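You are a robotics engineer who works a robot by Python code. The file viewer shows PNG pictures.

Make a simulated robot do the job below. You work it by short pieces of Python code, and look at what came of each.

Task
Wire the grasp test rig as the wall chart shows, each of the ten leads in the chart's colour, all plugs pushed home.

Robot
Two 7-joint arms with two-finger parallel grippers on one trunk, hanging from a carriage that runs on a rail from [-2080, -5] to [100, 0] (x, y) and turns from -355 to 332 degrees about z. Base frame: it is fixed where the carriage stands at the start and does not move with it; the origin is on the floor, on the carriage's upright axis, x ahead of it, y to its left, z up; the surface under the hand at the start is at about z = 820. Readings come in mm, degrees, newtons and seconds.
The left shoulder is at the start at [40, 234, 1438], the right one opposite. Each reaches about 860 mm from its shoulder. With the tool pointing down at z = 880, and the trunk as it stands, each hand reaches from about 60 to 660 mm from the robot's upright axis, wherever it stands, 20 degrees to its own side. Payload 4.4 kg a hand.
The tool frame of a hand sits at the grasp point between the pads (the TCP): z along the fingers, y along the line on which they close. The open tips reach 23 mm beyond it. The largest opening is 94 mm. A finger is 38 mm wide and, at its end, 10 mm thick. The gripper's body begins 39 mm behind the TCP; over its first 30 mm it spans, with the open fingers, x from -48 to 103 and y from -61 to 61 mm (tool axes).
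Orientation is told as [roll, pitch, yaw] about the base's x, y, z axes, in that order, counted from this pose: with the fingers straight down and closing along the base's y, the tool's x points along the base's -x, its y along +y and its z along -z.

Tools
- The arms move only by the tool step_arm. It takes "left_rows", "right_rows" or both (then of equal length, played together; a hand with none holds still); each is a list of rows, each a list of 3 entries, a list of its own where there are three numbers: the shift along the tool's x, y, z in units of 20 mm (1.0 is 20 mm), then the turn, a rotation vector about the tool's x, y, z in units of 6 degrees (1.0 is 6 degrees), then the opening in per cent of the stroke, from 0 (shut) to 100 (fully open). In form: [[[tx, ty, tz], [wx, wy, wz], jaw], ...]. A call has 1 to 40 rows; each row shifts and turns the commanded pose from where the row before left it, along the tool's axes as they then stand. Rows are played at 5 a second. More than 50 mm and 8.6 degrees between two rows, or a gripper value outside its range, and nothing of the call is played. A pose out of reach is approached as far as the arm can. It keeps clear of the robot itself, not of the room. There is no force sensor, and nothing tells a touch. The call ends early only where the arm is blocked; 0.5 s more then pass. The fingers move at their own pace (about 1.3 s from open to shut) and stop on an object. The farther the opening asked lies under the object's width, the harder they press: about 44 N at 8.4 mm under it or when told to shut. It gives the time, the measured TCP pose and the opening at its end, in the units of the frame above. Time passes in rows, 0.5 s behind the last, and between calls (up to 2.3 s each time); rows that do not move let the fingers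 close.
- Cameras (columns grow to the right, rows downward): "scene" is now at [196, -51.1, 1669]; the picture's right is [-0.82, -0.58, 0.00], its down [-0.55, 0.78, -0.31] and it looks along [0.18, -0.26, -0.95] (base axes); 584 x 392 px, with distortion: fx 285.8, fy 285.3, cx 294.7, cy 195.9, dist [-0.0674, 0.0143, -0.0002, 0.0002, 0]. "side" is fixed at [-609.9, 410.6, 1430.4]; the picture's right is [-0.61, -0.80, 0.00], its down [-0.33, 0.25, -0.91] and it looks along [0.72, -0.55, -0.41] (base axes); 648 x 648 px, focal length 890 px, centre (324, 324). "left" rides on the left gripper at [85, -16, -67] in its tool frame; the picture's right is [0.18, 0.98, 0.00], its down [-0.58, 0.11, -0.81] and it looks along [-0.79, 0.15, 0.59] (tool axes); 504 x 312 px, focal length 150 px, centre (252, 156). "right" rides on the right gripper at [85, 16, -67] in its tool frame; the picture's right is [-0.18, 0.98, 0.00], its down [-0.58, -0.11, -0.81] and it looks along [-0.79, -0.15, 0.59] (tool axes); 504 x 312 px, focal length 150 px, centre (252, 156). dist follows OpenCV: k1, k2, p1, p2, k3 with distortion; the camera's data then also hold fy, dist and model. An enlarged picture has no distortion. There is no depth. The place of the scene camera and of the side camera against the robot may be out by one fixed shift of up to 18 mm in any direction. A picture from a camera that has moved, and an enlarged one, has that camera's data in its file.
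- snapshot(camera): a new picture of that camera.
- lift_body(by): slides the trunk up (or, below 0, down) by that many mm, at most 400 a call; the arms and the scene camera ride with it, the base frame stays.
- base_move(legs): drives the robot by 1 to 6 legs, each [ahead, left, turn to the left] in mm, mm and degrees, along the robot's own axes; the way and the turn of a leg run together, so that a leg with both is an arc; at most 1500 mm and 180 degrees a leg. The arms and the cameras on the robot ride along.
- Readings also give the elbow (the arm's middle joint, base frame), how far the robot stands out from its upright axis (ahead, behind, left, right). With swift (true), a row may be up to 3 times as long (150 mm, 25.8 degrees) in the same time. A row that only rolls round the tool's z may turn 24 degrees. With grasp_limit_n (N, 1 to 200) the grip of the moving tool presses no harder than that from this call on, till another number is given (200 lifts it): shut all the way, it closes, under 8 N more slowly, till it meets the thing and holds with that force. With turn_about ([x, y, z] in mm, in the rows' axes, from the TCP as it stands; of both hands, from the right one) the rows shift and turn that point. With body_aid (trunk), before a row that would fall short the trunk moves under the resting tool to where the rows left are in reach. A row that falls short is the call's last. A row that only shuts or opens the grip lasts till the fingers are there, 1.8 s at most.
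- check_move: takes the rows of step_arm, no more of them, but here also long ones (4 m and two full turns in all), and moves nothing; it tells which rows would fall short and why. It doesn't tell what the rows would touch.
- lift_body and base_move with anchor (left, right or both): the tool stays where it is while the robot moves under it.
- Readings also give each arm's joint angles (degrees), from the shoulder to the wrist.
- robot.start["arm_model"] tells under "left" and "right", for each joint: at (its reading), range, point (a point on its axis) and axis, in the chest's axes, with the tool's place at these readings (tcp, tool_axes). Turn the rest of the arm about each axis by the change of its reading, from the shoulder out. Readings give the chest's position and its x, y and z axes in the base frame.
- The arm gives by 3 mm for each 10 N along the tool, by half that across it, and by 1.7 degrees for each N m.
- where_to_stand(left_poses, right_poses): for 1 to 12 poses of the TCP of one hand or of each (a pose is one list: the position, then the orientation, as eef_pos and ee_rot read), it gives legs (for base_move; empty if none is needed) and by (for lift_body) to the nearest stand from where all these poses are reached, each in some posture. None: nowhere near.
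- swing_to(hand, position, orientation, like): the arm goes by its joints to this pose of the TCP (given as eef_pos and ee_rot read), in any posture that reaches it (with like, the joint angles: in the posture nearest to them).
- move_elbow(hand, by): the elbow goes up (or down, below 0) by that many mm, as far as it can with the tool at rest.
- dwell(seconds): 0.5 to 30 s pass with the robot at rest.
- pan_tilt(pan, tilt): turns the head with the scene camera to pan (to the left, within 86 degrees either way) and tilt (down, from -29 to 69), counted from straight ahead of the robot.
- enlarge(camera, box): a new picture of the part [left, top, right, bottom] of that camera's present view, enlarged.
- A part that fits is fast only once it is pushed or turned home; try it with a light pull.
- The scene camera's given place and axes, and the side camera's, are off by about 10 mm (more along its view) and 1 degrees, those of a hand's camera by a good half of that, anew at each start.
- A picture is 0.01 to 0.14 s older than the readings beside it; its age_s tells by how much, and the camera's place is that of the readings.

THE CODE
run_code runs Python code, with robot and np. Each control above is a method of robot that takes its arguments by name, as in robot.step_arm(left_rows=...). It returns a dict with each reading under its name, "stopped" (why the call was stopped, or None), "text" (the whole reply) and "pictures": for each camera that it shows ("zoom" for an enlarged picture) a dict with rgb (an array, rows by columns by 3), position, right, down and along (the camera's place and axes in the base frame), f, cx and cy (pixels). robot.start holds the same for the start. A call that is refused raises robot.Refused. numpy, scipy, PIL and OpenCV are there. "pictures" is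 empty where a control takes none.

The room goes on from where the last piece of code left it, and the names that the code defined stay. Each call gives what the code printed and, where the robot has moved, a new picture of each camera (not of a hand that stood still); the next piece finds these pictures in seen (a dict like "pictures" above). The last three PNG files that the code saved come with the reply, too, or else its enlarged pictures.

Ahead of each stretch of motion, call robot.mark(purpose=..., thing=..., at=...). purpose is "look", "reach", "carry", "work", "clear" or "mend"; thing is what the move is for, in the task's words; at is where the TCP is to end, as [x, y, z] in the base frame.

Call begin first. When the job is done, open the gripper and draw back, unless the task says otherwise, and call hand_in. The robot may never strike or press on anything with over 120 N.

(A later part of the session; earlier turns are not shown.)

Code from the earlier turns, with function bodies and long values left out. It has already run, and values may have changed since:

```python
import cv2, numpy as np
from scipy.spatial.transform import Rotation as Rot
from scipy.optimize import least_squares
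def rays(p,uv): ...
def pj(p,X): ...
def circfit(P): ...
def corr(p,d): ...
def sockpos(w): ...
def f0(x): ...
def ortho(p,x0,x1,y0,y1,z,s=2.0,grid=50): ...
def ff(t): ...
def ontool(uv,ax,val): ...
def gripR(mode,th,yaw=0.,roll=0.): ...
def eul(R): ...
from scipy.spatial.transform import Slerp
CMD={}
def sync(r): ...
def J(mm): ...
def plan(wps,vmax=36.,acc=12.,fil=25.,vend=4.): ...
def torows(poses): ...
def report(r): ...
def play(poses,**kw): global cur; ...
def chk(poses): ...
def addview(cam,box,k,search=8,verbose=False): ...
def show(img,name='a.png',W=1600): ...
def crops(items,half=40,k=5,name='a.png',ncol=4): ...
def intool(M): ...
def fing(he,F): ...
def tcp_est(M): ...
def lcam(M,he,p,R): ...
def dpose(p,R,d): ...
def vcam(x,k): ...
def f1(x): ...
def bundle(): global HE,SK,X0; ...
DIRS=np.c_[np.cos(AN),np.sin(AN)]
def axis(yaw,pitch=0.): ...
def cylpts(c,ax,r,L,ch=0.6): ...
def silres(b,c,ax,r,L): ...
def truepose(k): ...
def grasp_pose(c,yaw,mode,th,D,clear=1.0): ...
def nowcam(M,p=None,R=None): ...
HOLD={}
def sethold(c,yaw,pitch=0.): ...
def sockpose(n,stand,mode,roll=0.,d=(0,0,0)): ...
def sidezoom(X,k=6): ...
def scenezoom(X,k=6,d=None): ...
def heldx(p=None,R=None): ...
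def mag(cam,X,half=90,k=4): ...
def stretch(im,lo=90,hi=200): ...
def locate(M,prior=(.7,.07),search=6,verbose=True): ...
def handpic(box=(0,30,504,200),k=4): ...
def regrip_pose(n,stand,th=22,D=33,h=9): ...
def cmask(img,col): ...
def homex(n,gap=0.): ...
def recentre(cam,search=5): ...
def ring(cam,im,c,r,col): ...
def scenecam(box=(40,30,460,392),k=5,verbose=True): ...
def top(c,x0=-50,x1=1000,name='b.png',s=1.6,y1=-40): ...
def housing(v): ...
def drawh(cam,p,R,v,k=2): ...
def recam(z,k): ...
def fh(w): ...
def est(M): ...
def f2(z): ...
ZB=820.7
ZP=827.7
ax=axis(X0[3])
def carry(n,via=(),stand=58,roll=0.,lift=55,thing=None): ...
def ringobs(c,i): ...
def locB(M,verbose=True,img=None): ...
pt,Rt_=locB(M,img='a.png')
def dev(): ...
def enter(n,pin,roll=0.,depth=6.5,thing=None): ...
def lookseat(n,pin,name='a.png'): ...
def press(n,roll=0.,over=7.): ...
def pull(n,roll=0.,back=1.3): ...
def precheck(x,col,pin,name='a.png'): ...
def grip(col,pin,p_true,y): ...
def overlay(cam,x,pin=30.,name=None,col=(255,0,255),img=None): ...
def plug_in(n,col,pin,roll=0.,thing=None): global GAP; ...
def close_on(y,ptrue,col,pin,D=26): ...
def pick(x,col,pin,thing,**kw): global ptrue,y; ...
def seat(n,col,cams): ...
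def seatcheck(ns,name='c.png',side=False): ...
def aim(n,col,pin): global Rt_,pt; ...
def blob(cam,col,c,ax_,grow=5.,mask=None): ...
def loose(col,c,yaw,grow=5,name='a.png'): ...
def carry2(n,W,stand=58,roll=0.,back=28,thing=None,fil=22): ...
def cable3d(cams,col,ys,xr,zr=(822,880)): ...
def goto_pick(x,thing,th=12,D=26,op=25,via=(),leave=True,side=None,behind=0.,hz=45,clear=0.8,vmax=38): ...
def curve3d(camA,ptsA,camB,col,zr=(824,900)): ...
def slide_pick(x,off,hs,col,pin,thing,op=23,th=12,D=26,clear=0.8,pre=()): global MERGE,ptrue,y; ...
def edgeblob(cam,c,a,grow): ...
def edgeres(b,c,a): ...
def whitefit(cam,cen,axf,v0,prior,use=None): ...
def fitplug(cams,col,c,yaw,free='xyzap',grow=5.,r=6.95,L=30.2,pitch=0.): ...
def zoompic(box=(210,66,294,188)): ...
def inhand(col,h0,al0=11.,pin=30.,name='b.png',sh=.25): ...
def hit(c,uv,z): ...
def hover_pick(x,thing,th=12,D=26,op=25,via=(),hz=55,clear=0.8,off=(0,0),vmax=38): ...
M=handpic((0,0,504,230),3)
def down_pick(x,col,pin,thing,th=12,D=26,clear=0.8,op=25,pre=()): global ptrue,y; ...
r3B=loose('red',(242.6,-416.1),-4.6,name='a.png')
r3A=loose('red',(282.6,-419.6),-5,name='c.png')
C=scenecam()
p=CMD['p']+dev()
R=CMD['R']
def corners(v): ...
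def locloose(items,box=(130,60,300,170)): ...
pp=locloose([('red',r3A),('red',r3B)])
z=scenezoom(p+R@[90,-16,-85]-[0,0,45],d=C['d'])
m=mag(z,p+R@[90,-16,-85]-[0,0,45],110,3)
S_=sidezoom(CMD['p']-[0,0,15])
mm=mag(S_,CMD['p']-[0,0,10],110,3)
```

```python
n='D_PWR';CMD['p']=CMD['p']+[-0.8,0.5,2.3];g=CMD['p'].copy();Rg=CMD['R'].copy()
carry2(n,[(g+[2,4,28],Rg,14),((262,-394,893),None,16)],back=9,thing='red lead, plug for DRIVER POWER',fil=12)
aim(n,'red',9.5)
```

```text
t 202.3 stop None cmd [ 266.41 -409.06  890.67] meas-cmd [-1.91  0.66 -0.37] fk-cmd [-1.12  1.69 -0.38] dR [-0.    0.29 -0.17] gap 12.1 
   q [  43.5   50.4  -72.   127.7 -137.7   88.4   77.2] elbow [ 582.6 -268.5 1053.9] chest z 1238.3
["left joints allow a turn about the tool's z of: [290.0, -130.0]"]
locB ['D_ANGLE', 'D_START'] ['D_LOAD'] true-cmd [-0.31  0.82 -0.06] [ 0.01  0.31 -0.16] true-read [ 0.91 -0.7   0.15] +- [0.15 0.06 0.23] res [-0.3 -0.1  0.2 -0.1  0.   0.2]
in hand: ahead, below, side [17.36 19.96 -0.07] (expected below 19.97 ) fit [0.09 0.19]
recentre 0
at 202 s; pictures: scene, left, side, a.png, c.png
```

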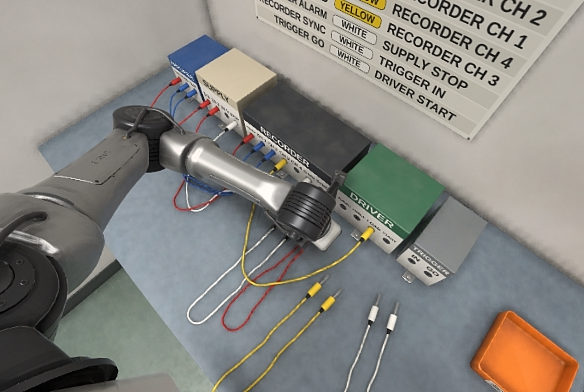

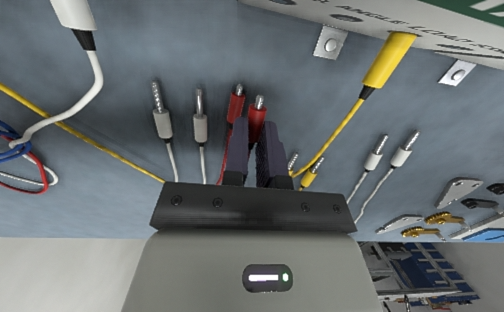

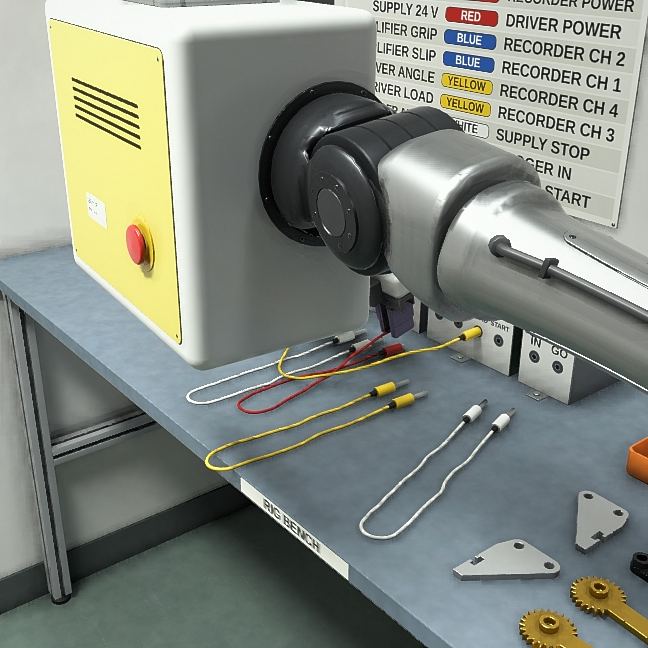

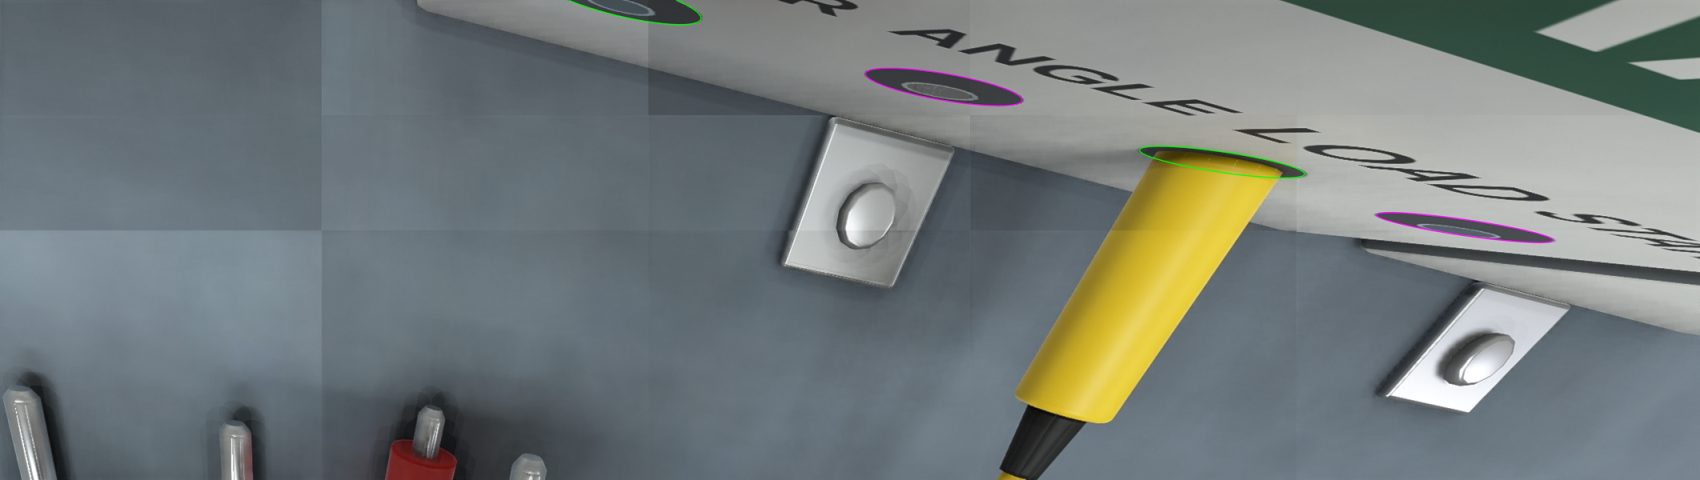

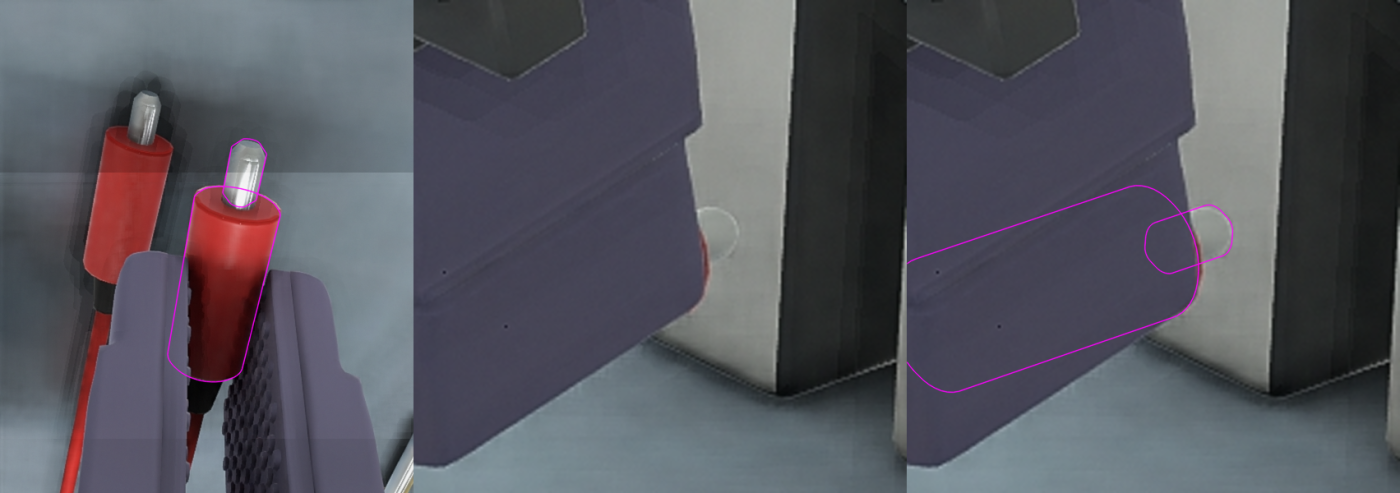

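```python
print(plug_in(n,'red',9.5,thing='red lead, plug for DRIVER POWER'))
C=scenecam();top(C)
```

```text
t 204.5 stop None cmd [ 266.48 -464.    890.67] meas-cmd [ 0.42  2.1  -0.17] fk-cmd [-0.85  3.27 -0.8 ] dR [ 0.   -0.19 -0.15] gap 12.0 
   q [  46.7   47.6  -70.2  118.5 -134.3   86.6   70.9] elbow [ 564.5 -289.7 1057.1] chest z 1238.0
["left joints allow a turn about the tool's z of: [280.0, -140.0]"]
give [ 0.38  2.76 -0.57]
t 205.3 stop None cmd [ 266.49 -474.    890.67] meas-cmd [ 0.11  7.4  -1.17] fk-cmd [-2.25  6.6  -1.15] dR [ 0.6  -0.19 -0.25] gap 12.0 
   q [  47.3   47.1  -69.9  117.  -133.4   86.4   69.7] elbow [ 560.5 -295.2 1056.7] chest z 1237.2
["left joints allow a turn about the tool's z of: [270.0, -140.0]"]
give [-0.76  7.31 -0.65] => gap 0.31
recentre 0 
t 206.0 stop None cmd [ 266.48 -465.38  890.67] meas-cmd [ 0.02 -1.02 -1.27] fk-cmd [-0.86 -2.37 -0.39] dR [-0.2  -0.19 -0.05] gap 12.0 
   q [  46.8   47.5  -70.   117.8 -134.3   86.3   70.3] elbow [ 560.7 -290.4 1057.2] chest z 1238.1
["left joints allow a turn about the tool's z of: [280.0, -140.0]"]
moved on pull [ 0.75 -0.23 -0.12]
True
scene 11 [-0.4  -0.1   0.85 -0.   -0.03  0.02]
at 206 s; pictures: scene, left, side, a.png, b.png
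```

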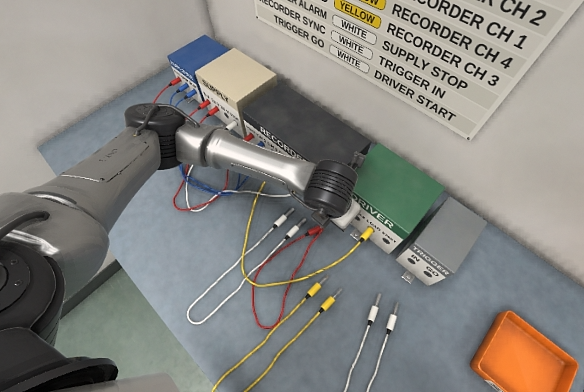

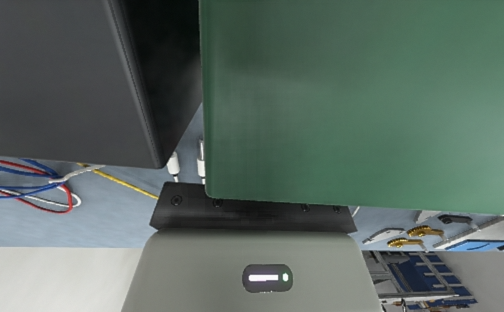

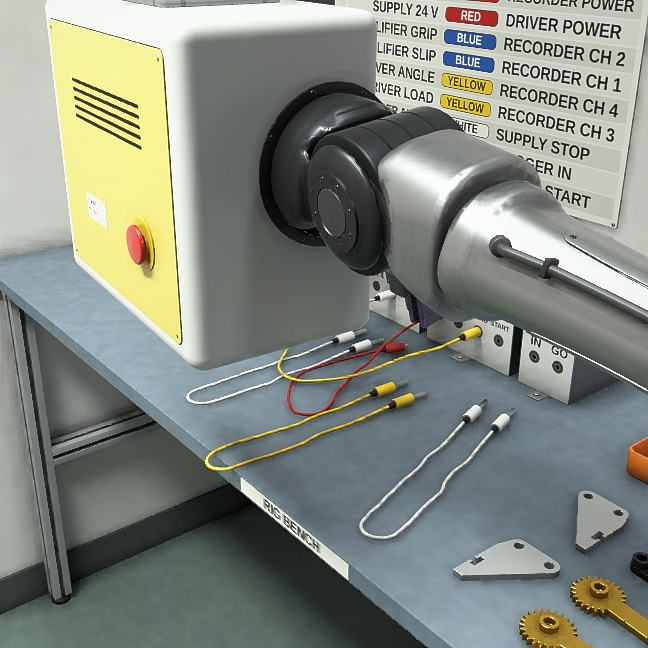

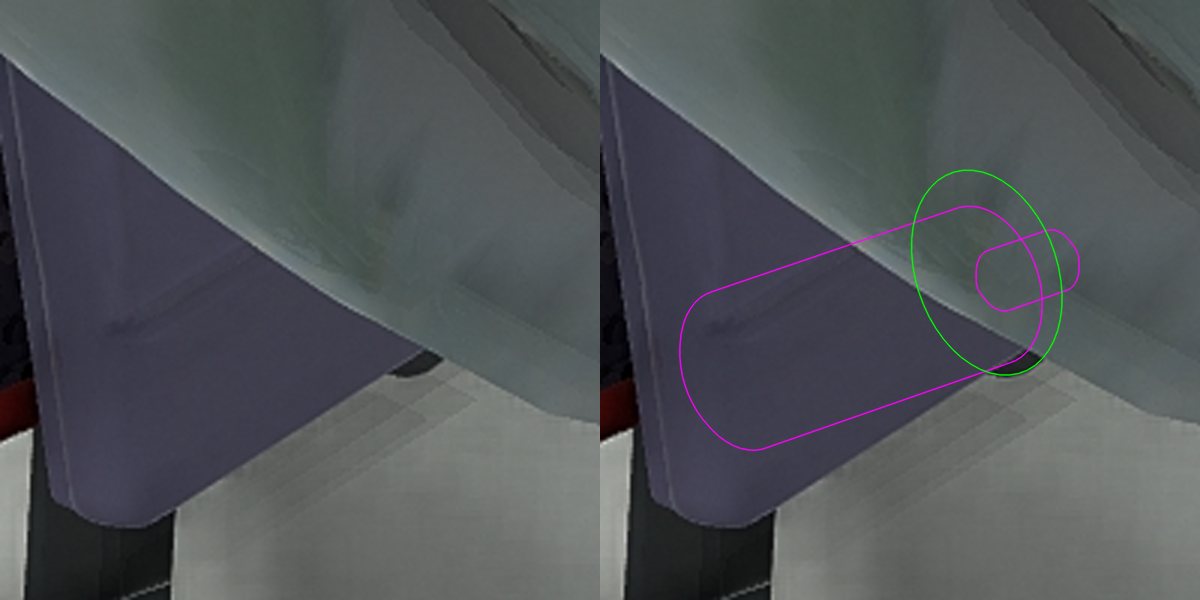

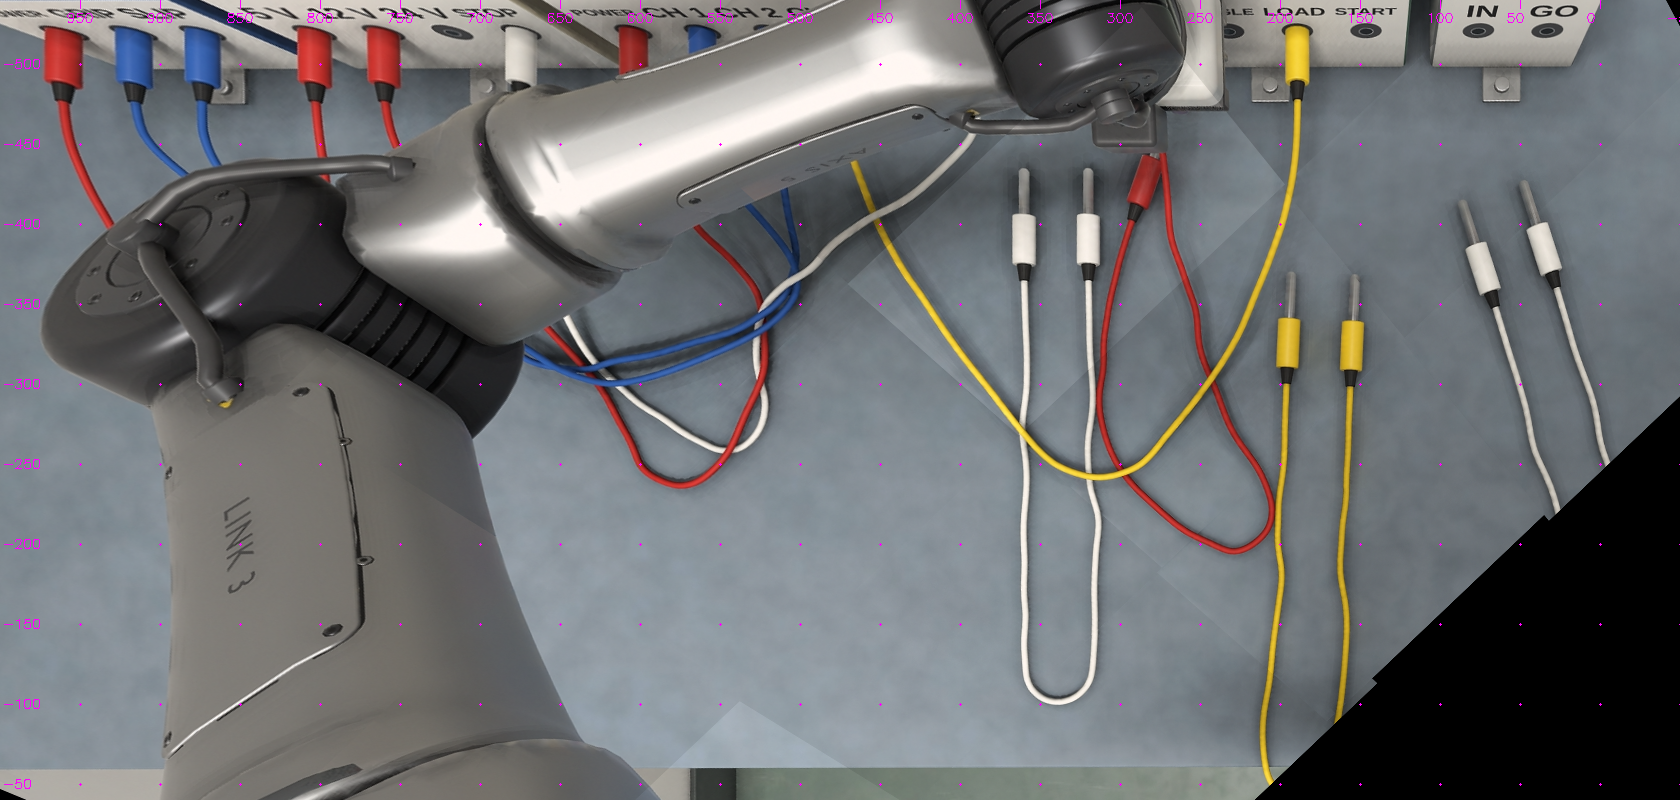

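```python
z=scenezoom(np.r_[285,-420,ZP],d=C['d']);m=mag(z,np.r_[285,-420,ZP],100,4)
S_=sidezoom(np.r_[280,-410,840]);mm=mag(S_,np.r_[280,-410,840],200,2)
x1,e=fitplug([S_],'red',np.r_[285,-425,ZP],-20,'xya',grow=3);print(x1,e)
x2,e=fitplug([z],'red',np.r_[285,-425,ZP],-20,'xya',grow=3);print(x2,e)
show(np.hstack([overlay(m,x2,9.5),overlay(mm,x2,9.5)]),'a.png')
cable3d([C,S_],'red',[-440,-430,-420,-400,-380,-360],(245,280),(835,880))
```

```text
[ 286.96 -427.16  827.7   -35.95    0.  ] [1.96]
[ 282.62 -425.28  827.7   -26.78    0.  ] [1.91]
  y -440 x 279.5 height 14.3 0.9
  y -430 x 279.5 height 14.3 -8.4
  y -420 x 269.0 height 15.8 -9.0
  y -400 x 266.5 height 21.3 -8.3
  y -380 x 262.5 height 30.3 -4.3
  y -360 x 255.5 height 25.3 -4.1
at 206 s; pictures: a.png
```

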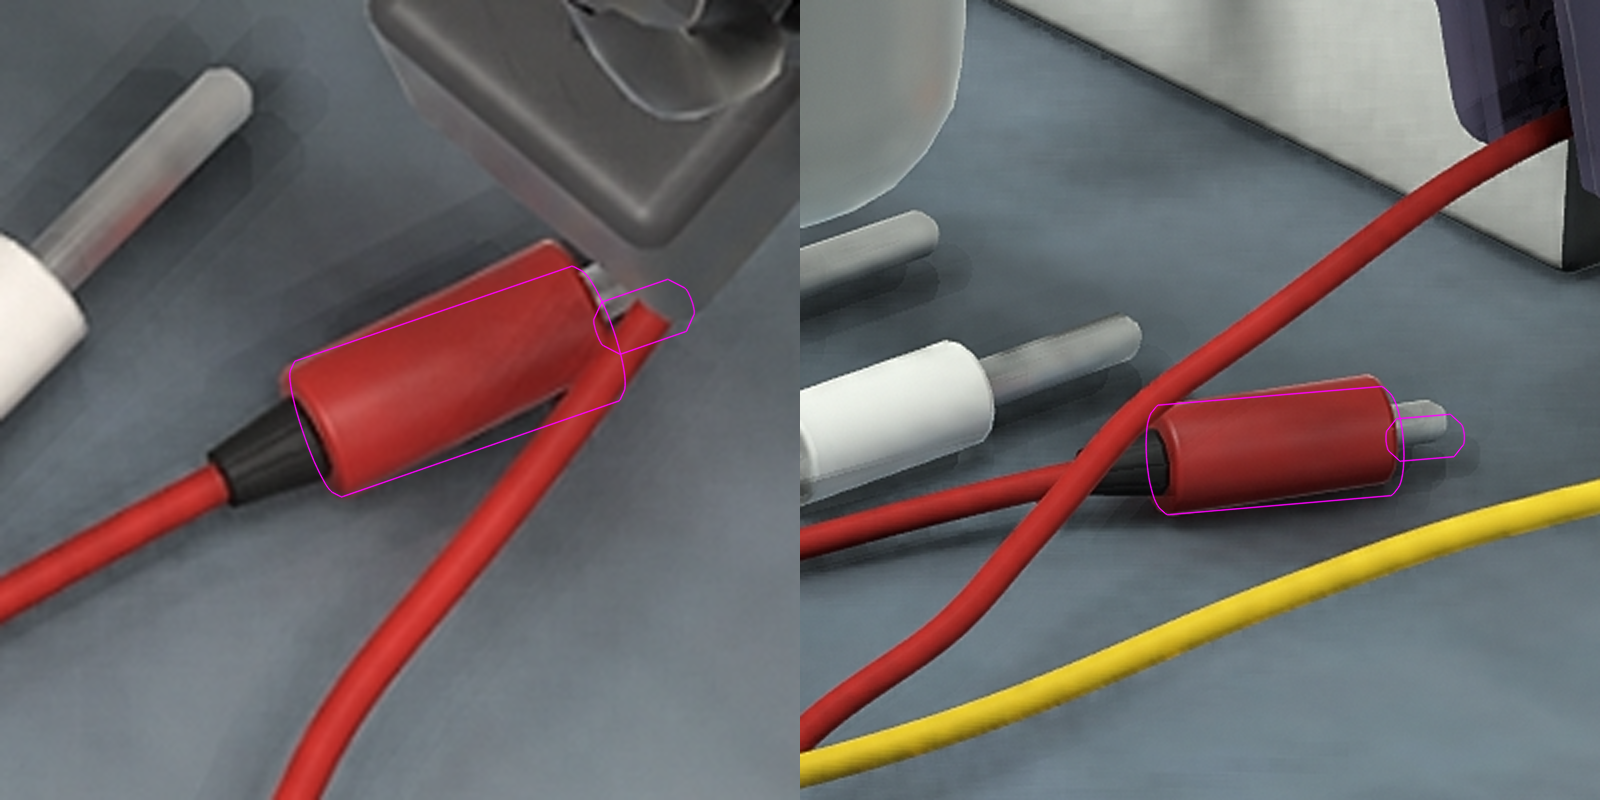

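```python
a_=hit(m,(217,483),ZP);b_=hit(mm,(643,421),ZP);print(a_,b_,np.linalg.norm(a_-b_),np.degrees(np.arctan2((b_-a_)[0],-(b_-a_)[1])))
pts=np.array([(400,322),(470,280),(540,243),(345,494),(450,445),(540,404)],float)
def f(v):
    h=cv2.convexHull(pj(m,cylpts(np.r_[v[:2],ZP],axis(v[2]),6.95,30.2)).astype(np.float32))
    return [cv2.pointPolygonTest(h,(float(u),float(w)),True) for u,w in [(300,361),(400,313),(540,243),(345,494),(450,446),(540,404),(283,385),(572,258)]]
s=least_squares(f,[284,-425,-20.],diff_step=1e-4);print(s.x,s.fun);r3A=np.r_[s.x[:2],ZP,s.x[2],0]
show(np.hstack([overlay(m,r3A,9.5),overlay(mm,r3A,9.5)]),'a.png')
pp_=[(650,320),(590,400),(520,480),(440,580),(370,660),(320,740)]
for uv in pp_:
    d=rays(m,[uv])[0];zs_=np.arange(824,880,.25);X=m['position']+d*((zs_-m['position'][2])/d[2])[:,None];u=pj(mm,X)
    L=np.array([(765,125),(680,175),(600,228),(500,295),(400,362),(330,412),(280,465),(215,550),(160,622),(80,678),(0,735)],float)
    k=np.argmin(np.abs(u[:,1]-np.interp(u[:,0],L[::-1,0],L[::-1,1])));print((X[k]-[0,0,ZB]).round(1))
```

```text
[ 292.61 -401.4   827.7 ] [ 275.93 -448.06  827.7 ] 49.55438715705352 -19.66996083902581
[ 284.14 -425.74  -19.55] [ 0.26  0.83 -0.88  1.4   0.92 -1.12  0.64  1.69]
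[ 265.8 -430.3   43.3]
[ 265.  -421.1   41.5]
[ 265.1 -411.6   39. ]
[ 264.5 -400.2   36.3]
[ 264.6 -390.8   33.5]
[ 263.1 -382.4   32.3]
at 206 s; pictures: a.png
```

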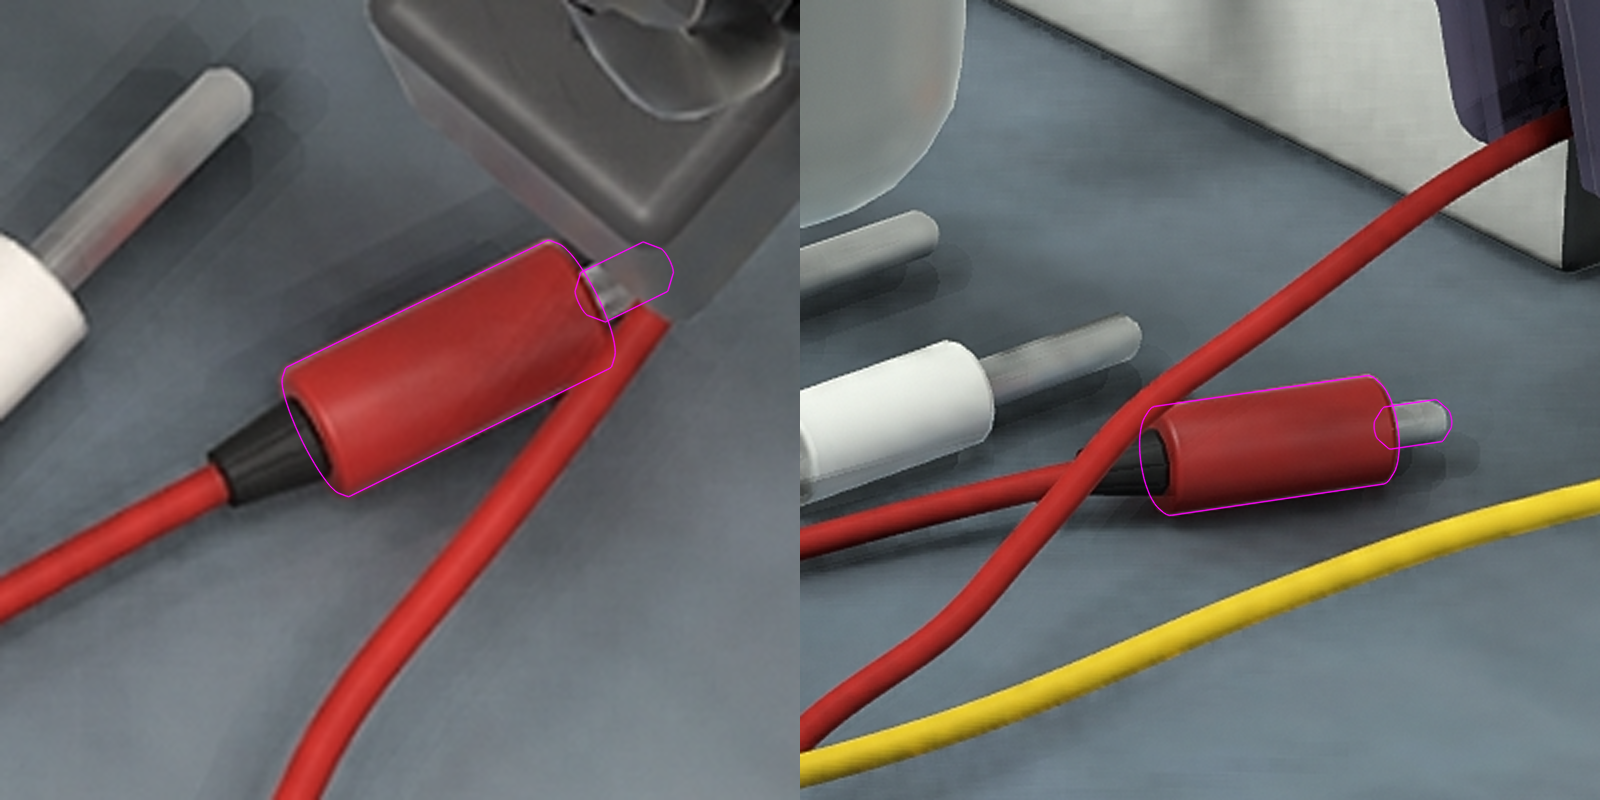

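```python
hc=nowcam(M,np.zeros(3),np.eye(3))
gw=np.linspace(-1,1,9);HP=np.array([hc['position']+a*10.5*hc['right']+b*9.5*hc['down']-(c_*12+2)*hc['along'] for a in gw for b in gw for c_ in gw if max(abs(a),abs(b),abs(c_))==1])
BOX={'driver':(116.5,297,953),'rec':(301.5,602,946),'trig':(12,112,940),'supply':(607,787,960)}
def hclear(p,R):
    X=p+HP@R.T;out={}
    for k,(x0,x1,zt) in BOX.items():
        d=np.c_[np.maximum(x0-X[:,0],X[:,0]-x1),X[:,1]+499.5,X[:,2]-zt];s=np.linalg.norm(np.maximum(d,0),axis=1)+np.minimum(d.max(1),0);out[k]=round(float(s.min()-2.5),1)
    return min(out.values())
print('r3B as done',hclear(np.array([243.3,-398.2,847.6]),gripR('B',14,-5.2)))
gc=r3A[:3]-axis(r3A[3])*8
for psi in (-19.6,-12,-6,-3,0,3):
    row=[]
    for th in (14,16,18,19,20,21,22):
        t=np.radians(th);Dm=19*np.cos(t)+23*np.sin(t)+1.2;h=23*np.cos(t)+19*np.sin(t)-7-.3
        for D in np.arange(Dm,45,.5):
            g,Rg=grasp_pose(gc+axis(psi)*8,psi,'B',th,D,-.3)
            if hclear(g,Rg)>=3: break
        row.append(f'{th}:D{D:.0f} c{(23-h*np.cos(t))/np.sin(t)-(D-30):.0f} ({hclear(g,Rg)})')
    print(psi,row)
```

```text
r3B as done 4.9
-19.6 ['14:D44 c3 (3.1)', '16:D40 c3 (3.2)', '18:D37 c5 (3.3)', '19:D35 c6 (3.0)', '20:D32 c8 (3.0)', '21:D30 c10 (3.1)', '22:D27 c12 (3.6)']
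-12 ['14:D42 c4 (3.3)', '16:D38 c5 (3.1)', '18:D35 c7 (3.3)', '19:D33 c8 (3.0)', '20:D30 c10 (3.2)', '21:D27 c12 (3.0)', '22:D27 c12 (5.5)']
-6 ['14:D41 c5 (3.0)', '16:D38 c6 (3.1)', '18:D34 c7 (3.3)', '19:D32 c9 (3.2)', '20:D29 c11 (3.3)', '21:D27 c12 (3.9)', '22:D27 c12 (6.5)']
-3 ['14:D41 c5 (3.3)', '16:D38 c6 (3.4)', '18:D34 c8 (3.1)', '19:D32 c9 (3.0)', '20:D29 c11 (3.1)', '21:D27 c12 (4.1)', '22:D27 c12 (6.7)']
0 ['14:D40 c6 (3.0)', '16:D37 c7 (3.1)', '18:D33 c8 (3.3)', '19:D31 c10 (3.2)', '20:D28 c12 (3.3)', '21:D27 c12 (4.6)', '22:D27 c12 (7.2)']
3 ['14:D40 c7 (3.0)', '16:D35 c9 (3.1)', '18:D29 c13 (3.2)', '19:D27 c14 (3.4)', '20:D27 c13 (4.7)', '21:D27 c12 (6.6)', '22:D27 c12 (8.8)']
at 206 s; pictures: none, as the robot has not moved
```

```python
xr=np.r_[gc+axis(-13)*8,-13,0];th=22;D=27;op=23
g,Rg=grasp_pose(xr[:3],xr[3],'B',th,D,0.3);p0,R0=CMD['p'].copy(),CMD['R'].copy();o=np.array([11.,1,0]);print(g,hclear(g,Rg))
CMD['jaw']=J(22);up=-R0[:,2];Rm=Slerp([0,1],Rot.from_matrix([R0,Rg]))(.55).as_matrix()
ps=[(p0,R0,J(22))]+plan([(p0+up*30+[0,8,0],R0,J(22),14),(np.array([283,-428,922.]),Rm,J(op),22),(g+o+[0,0,55],Rg,J(op),18),(g+o+[0,0,17],Rg,J(op),12),(g+[0,0,15],Rg,J(op),7),(g,Rg,J(op),7)],fil=12,vend=3)
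print(len(ps),min(hclear(p_,R_) for p_,R_,_ in ps));t=robot.check_move(left_rows=torows(ps))['text'];assert 'every row is in reach' in t,t
robot.mark(purpose='reach',thing='red lead, plug for SUPPLY 24 V',at=g.round().tolist());play(ps)
y,ptrue=precheck(r3A,'red',9.5)
```

```text
[ 287.72 -414.3   849.44] 5.1
15 5.1
t 209.6 stop None cmd [ 287.72 -414.3   849.44] meas-cmd [ 0.08 -0.9   0.16] fk-cmd [ 1.52 -0.61 -0.58] dR [-0.16 -0.25 -0.09] gap 22.0 
   q [  38.2   55.2  -74.7  125.2 -149.6   73.3   64.5] elbow [ 603.8 -240.7 1055.7] chest z 1239.1
["left joints allow a turn about the tool's z of: [280.0, -150.0]"]
plug seen at [ 284.43 -425.22  827.7   -19.25    0.  ] [0.22] tool frame [ 2.49  1.55 24.36] TCP z over plug 21.66
at 210 s; pictures: scene, left, side, a.png
```

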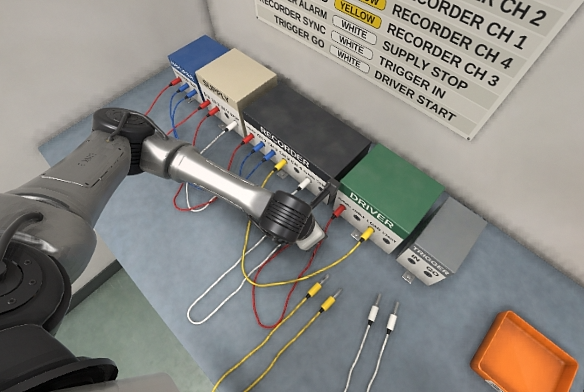

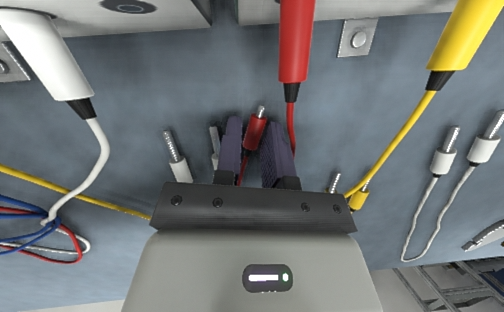

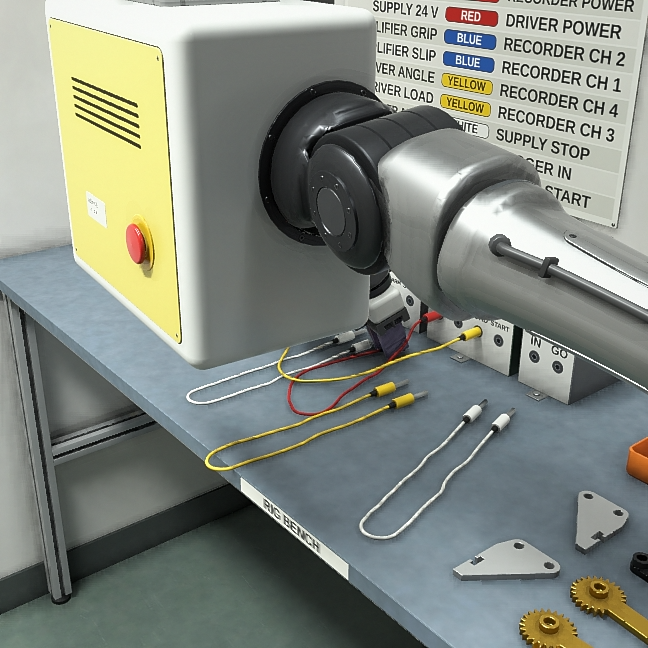

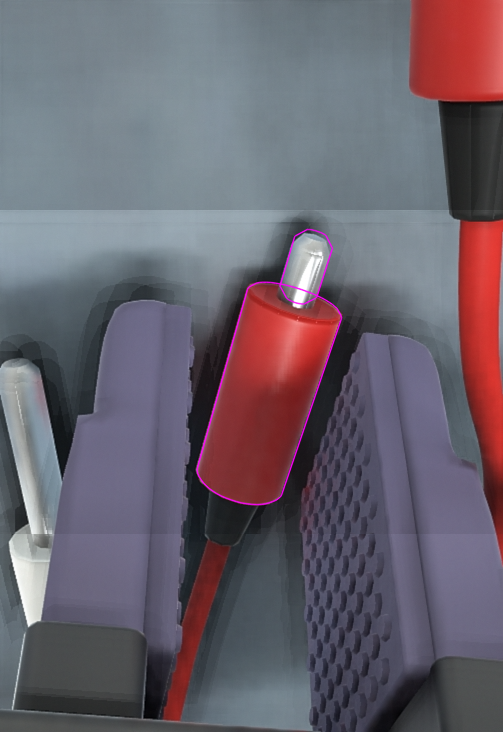

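```python
sh=np.array([0,0,-1.0])-axis(-13)*0.9;p=CMD['p']+sh
a=CMD['R'].T@axis(-13);a[1]=0;HOLD['a']=a/np.linalg.norm(a)
play([(p,CMD['R'],CMD['jaw']),(p,CMD['R'],0.)]);p2=CMD['p']+dev();print(p2[2]-ZP)
MERGE=False;inhand('red',20.7,12.3,9.5,sh=.35)
```

```text
t 210.7 stop None cmd [ 287.92 -413.43  848.44] meas-cmd [-0.52  0.03 -0.44] fk-cmd [ 0.85 -0.74  0.34] dR [-0.14 -0.16 -0.12] gap 12.2 
   q [  38.    55.2  -74.6  125.3 -149.7   73.2   64.6] elbow [ 599.6 -240.2 1056.2] chest z 1239.2
["left joints allow a turn about the tool's z of: [280.0, -150.0]"]
20.739478011566575
in hand: ahead, below, side [13.09 20.35 -0.14] (expected below 20.7 ) fit [0.14 0.53]
at 211 s; pictures: scene, left, side, b.png
```

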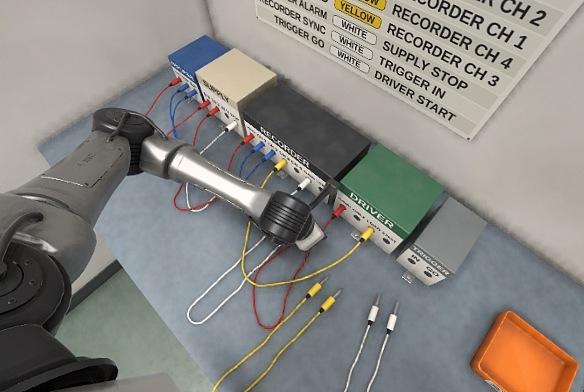

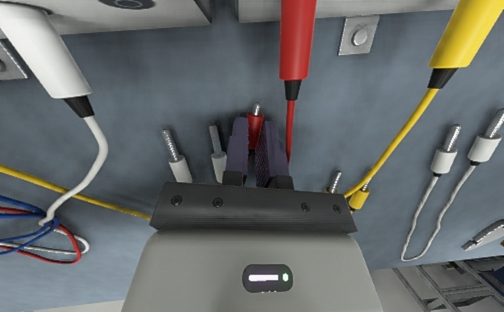

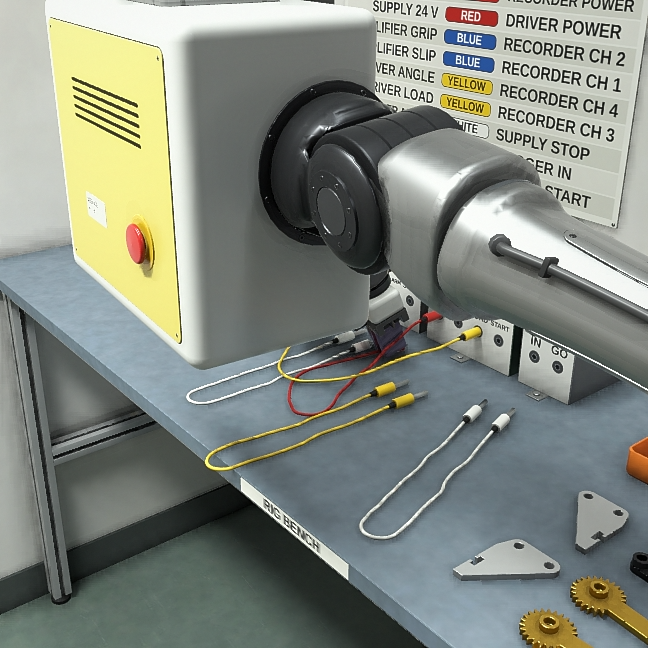

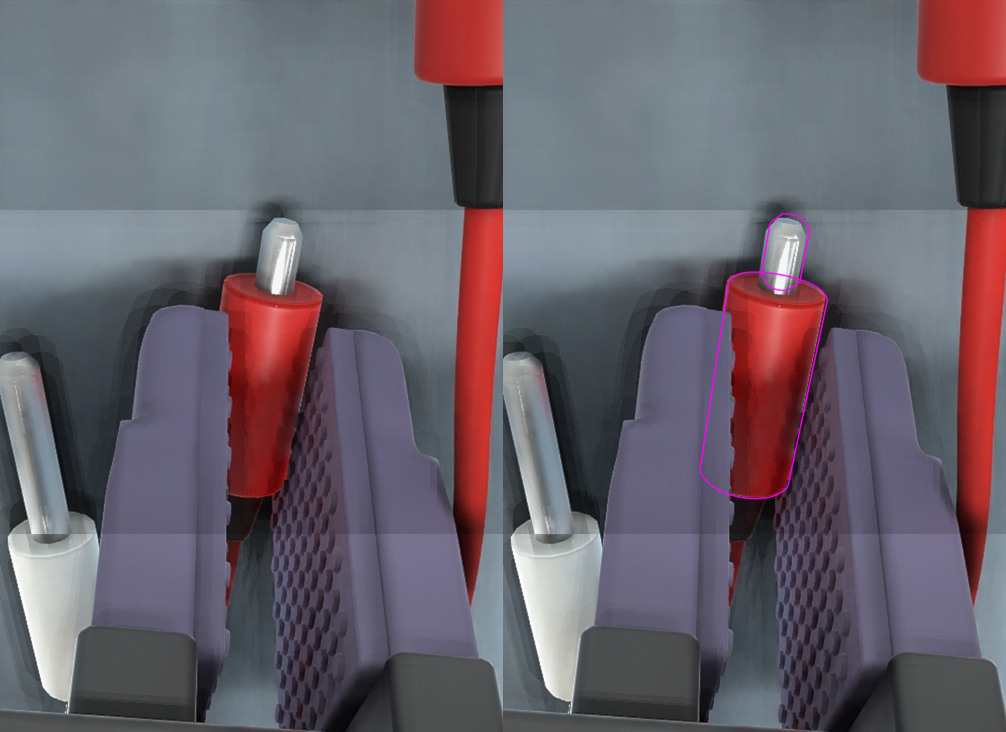

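```python
n='S_24';g=CMD['p'].copy();Rg=CMD['R'].copy()
carry2(n,[(g+[3,8,45],Rg,14),((335,-360,925),None,24),((450,-330,940),None,28),((600,-340,935),None,24),((672,-372,905),None,18)],back=22,thing='red lead, plug for SUPPLY 24 V',fil=30)
C=scenecam();top(C)
aim(n,'red',9.5)
```

```text
t 216.5 stop None cmd [ 676.73 -412.54  891.06] meas-cmd [ 0.27 -0.56  0.94] fk-cmd [ 1.23 -1.24  1.31] dR [-0.1  -0.37  0.25] gap 12.2 
   q [  25.7   95.7  -65.5  101.  -103.3   29.    21.4] elbow [ 701.6 -103.5 1250.7] chest z 1238.7
["left joints allow a turn about the tool's z of: [190.0, -150.0]"]
scene 14 [-0.59 -0.2   0.85 -0.01 -0.02  0.02]
locB ['S_24'] [] true-cmd [ 1.   -0.67  1.62] [-0.08 -0.36  0.14] true-read [ 0.09 -0.02 -0.01] +- [0.13 0.11 0.49] res [-0. -0.]
in hand: ahead, below, side [12.8  20.43 -0.3 ] (expected below 20.35 ) fit [0.08 0.28]
recentre 4 [-0.14  0.06]
at 217 s; pictures: scene, left, side, b.png, a.png, c.png
```

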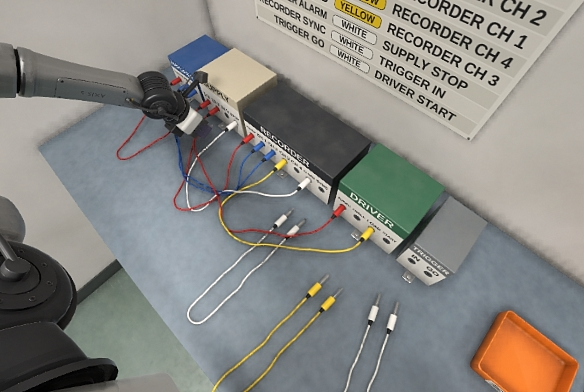

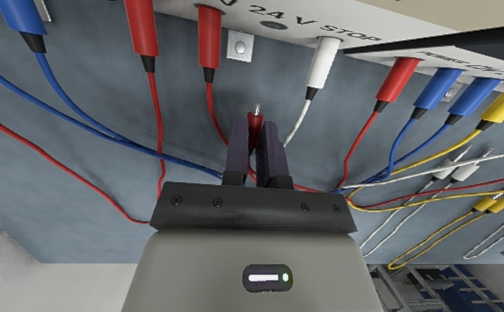

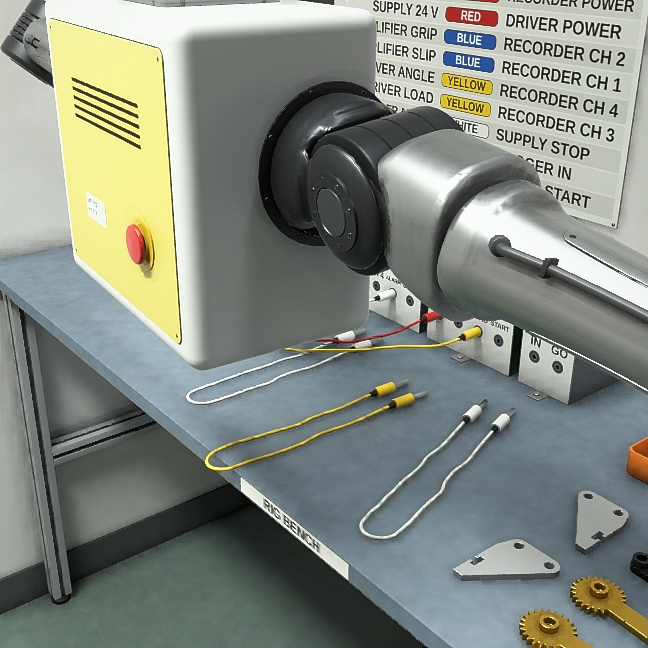

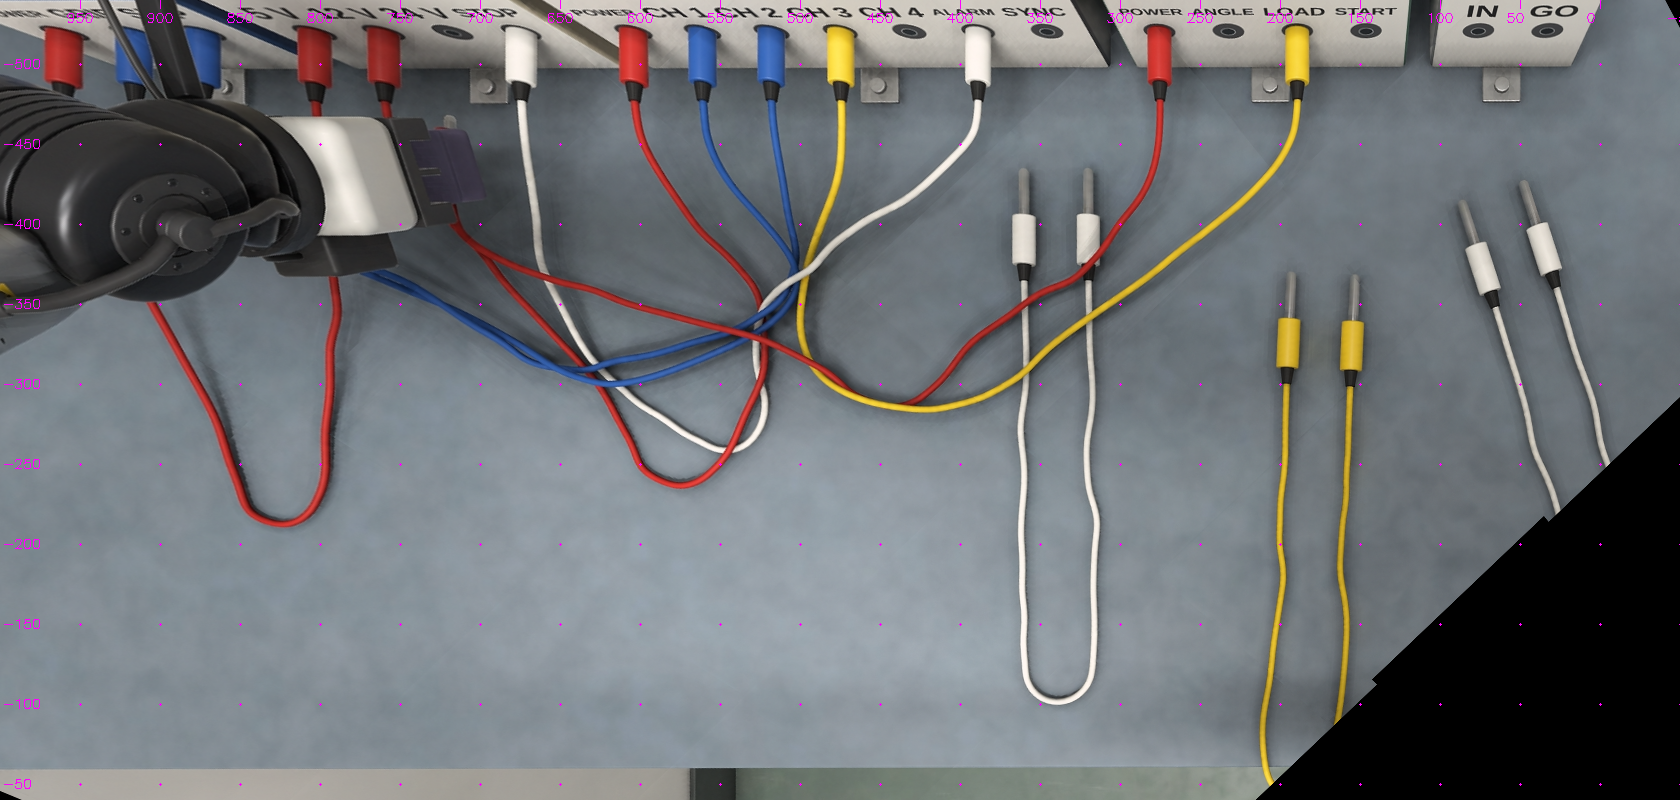

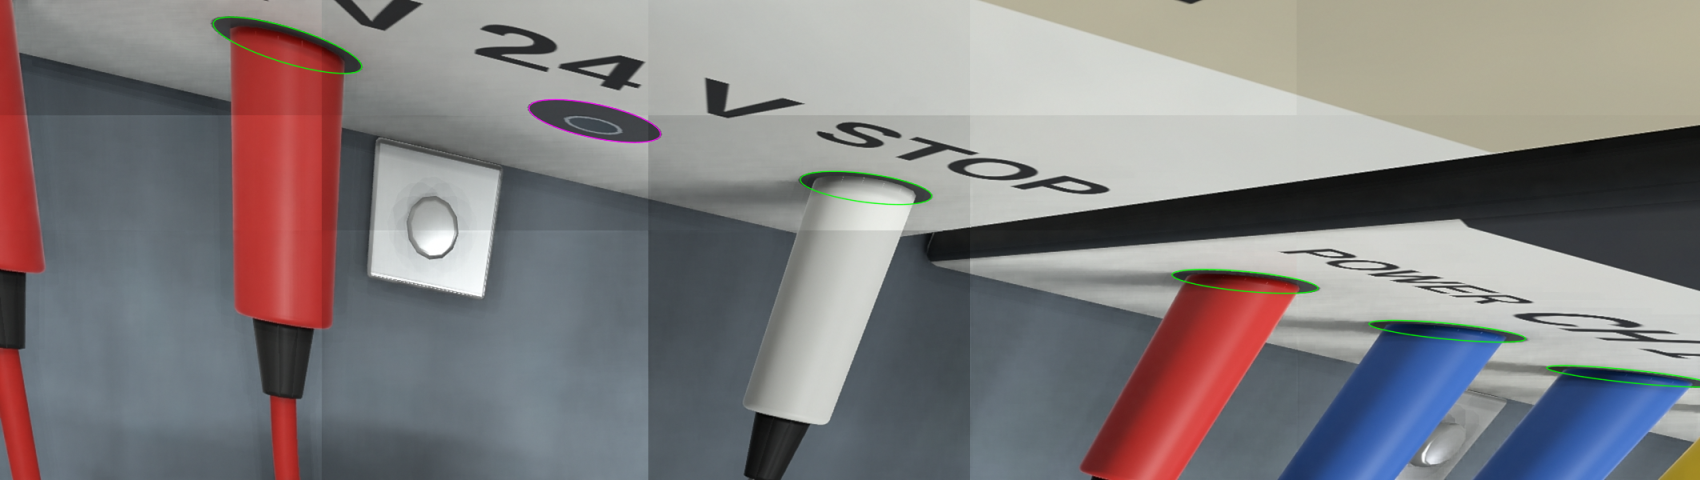

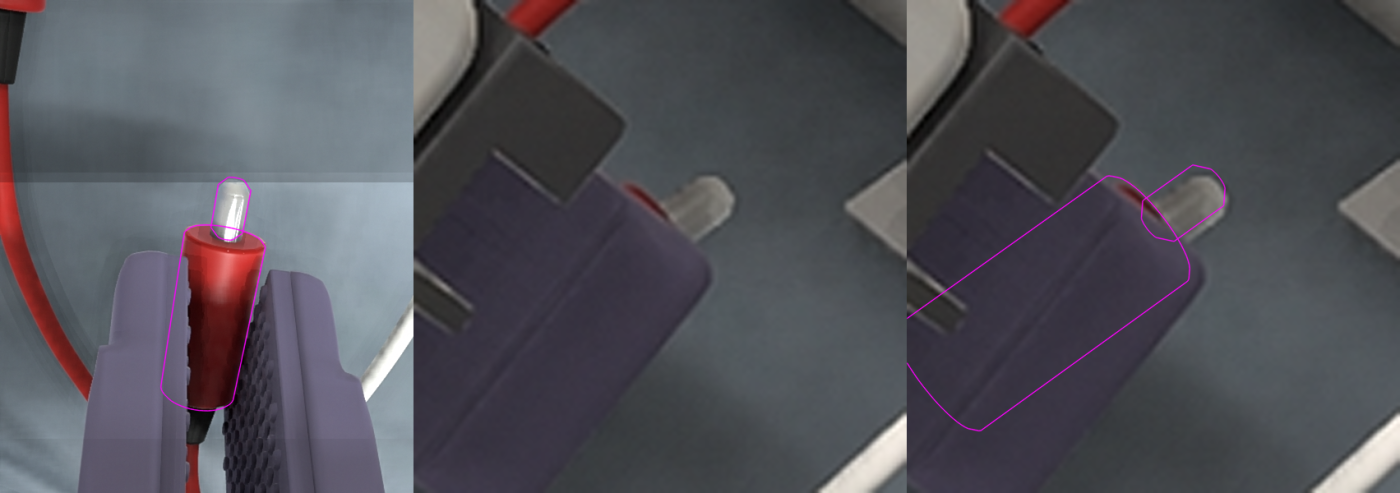

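```python
def pinz(pin,dzs=(0,-.6,-1.2),side=False):
    z=recentre(sidezoom(heldx()[:3]+ax*35)) if side else recentre(scenezoom(heldx()[:3]+ax*25,d=C['d']))
    m=mag(z,heldx()[:3]+ax*(13+pin*.7),*((60,7) if side else (30,14)));T=[]
    for dz in dzs: T.append(overlay(m,heldx(pt+[0,0,dz],Rt_),pin))
    show(np.hstack(T),'a.png',1700)
pinz(9.5)
```

```text
recentre 4 [-0.13  0.07]
at 217 s; pictures: a.png
```

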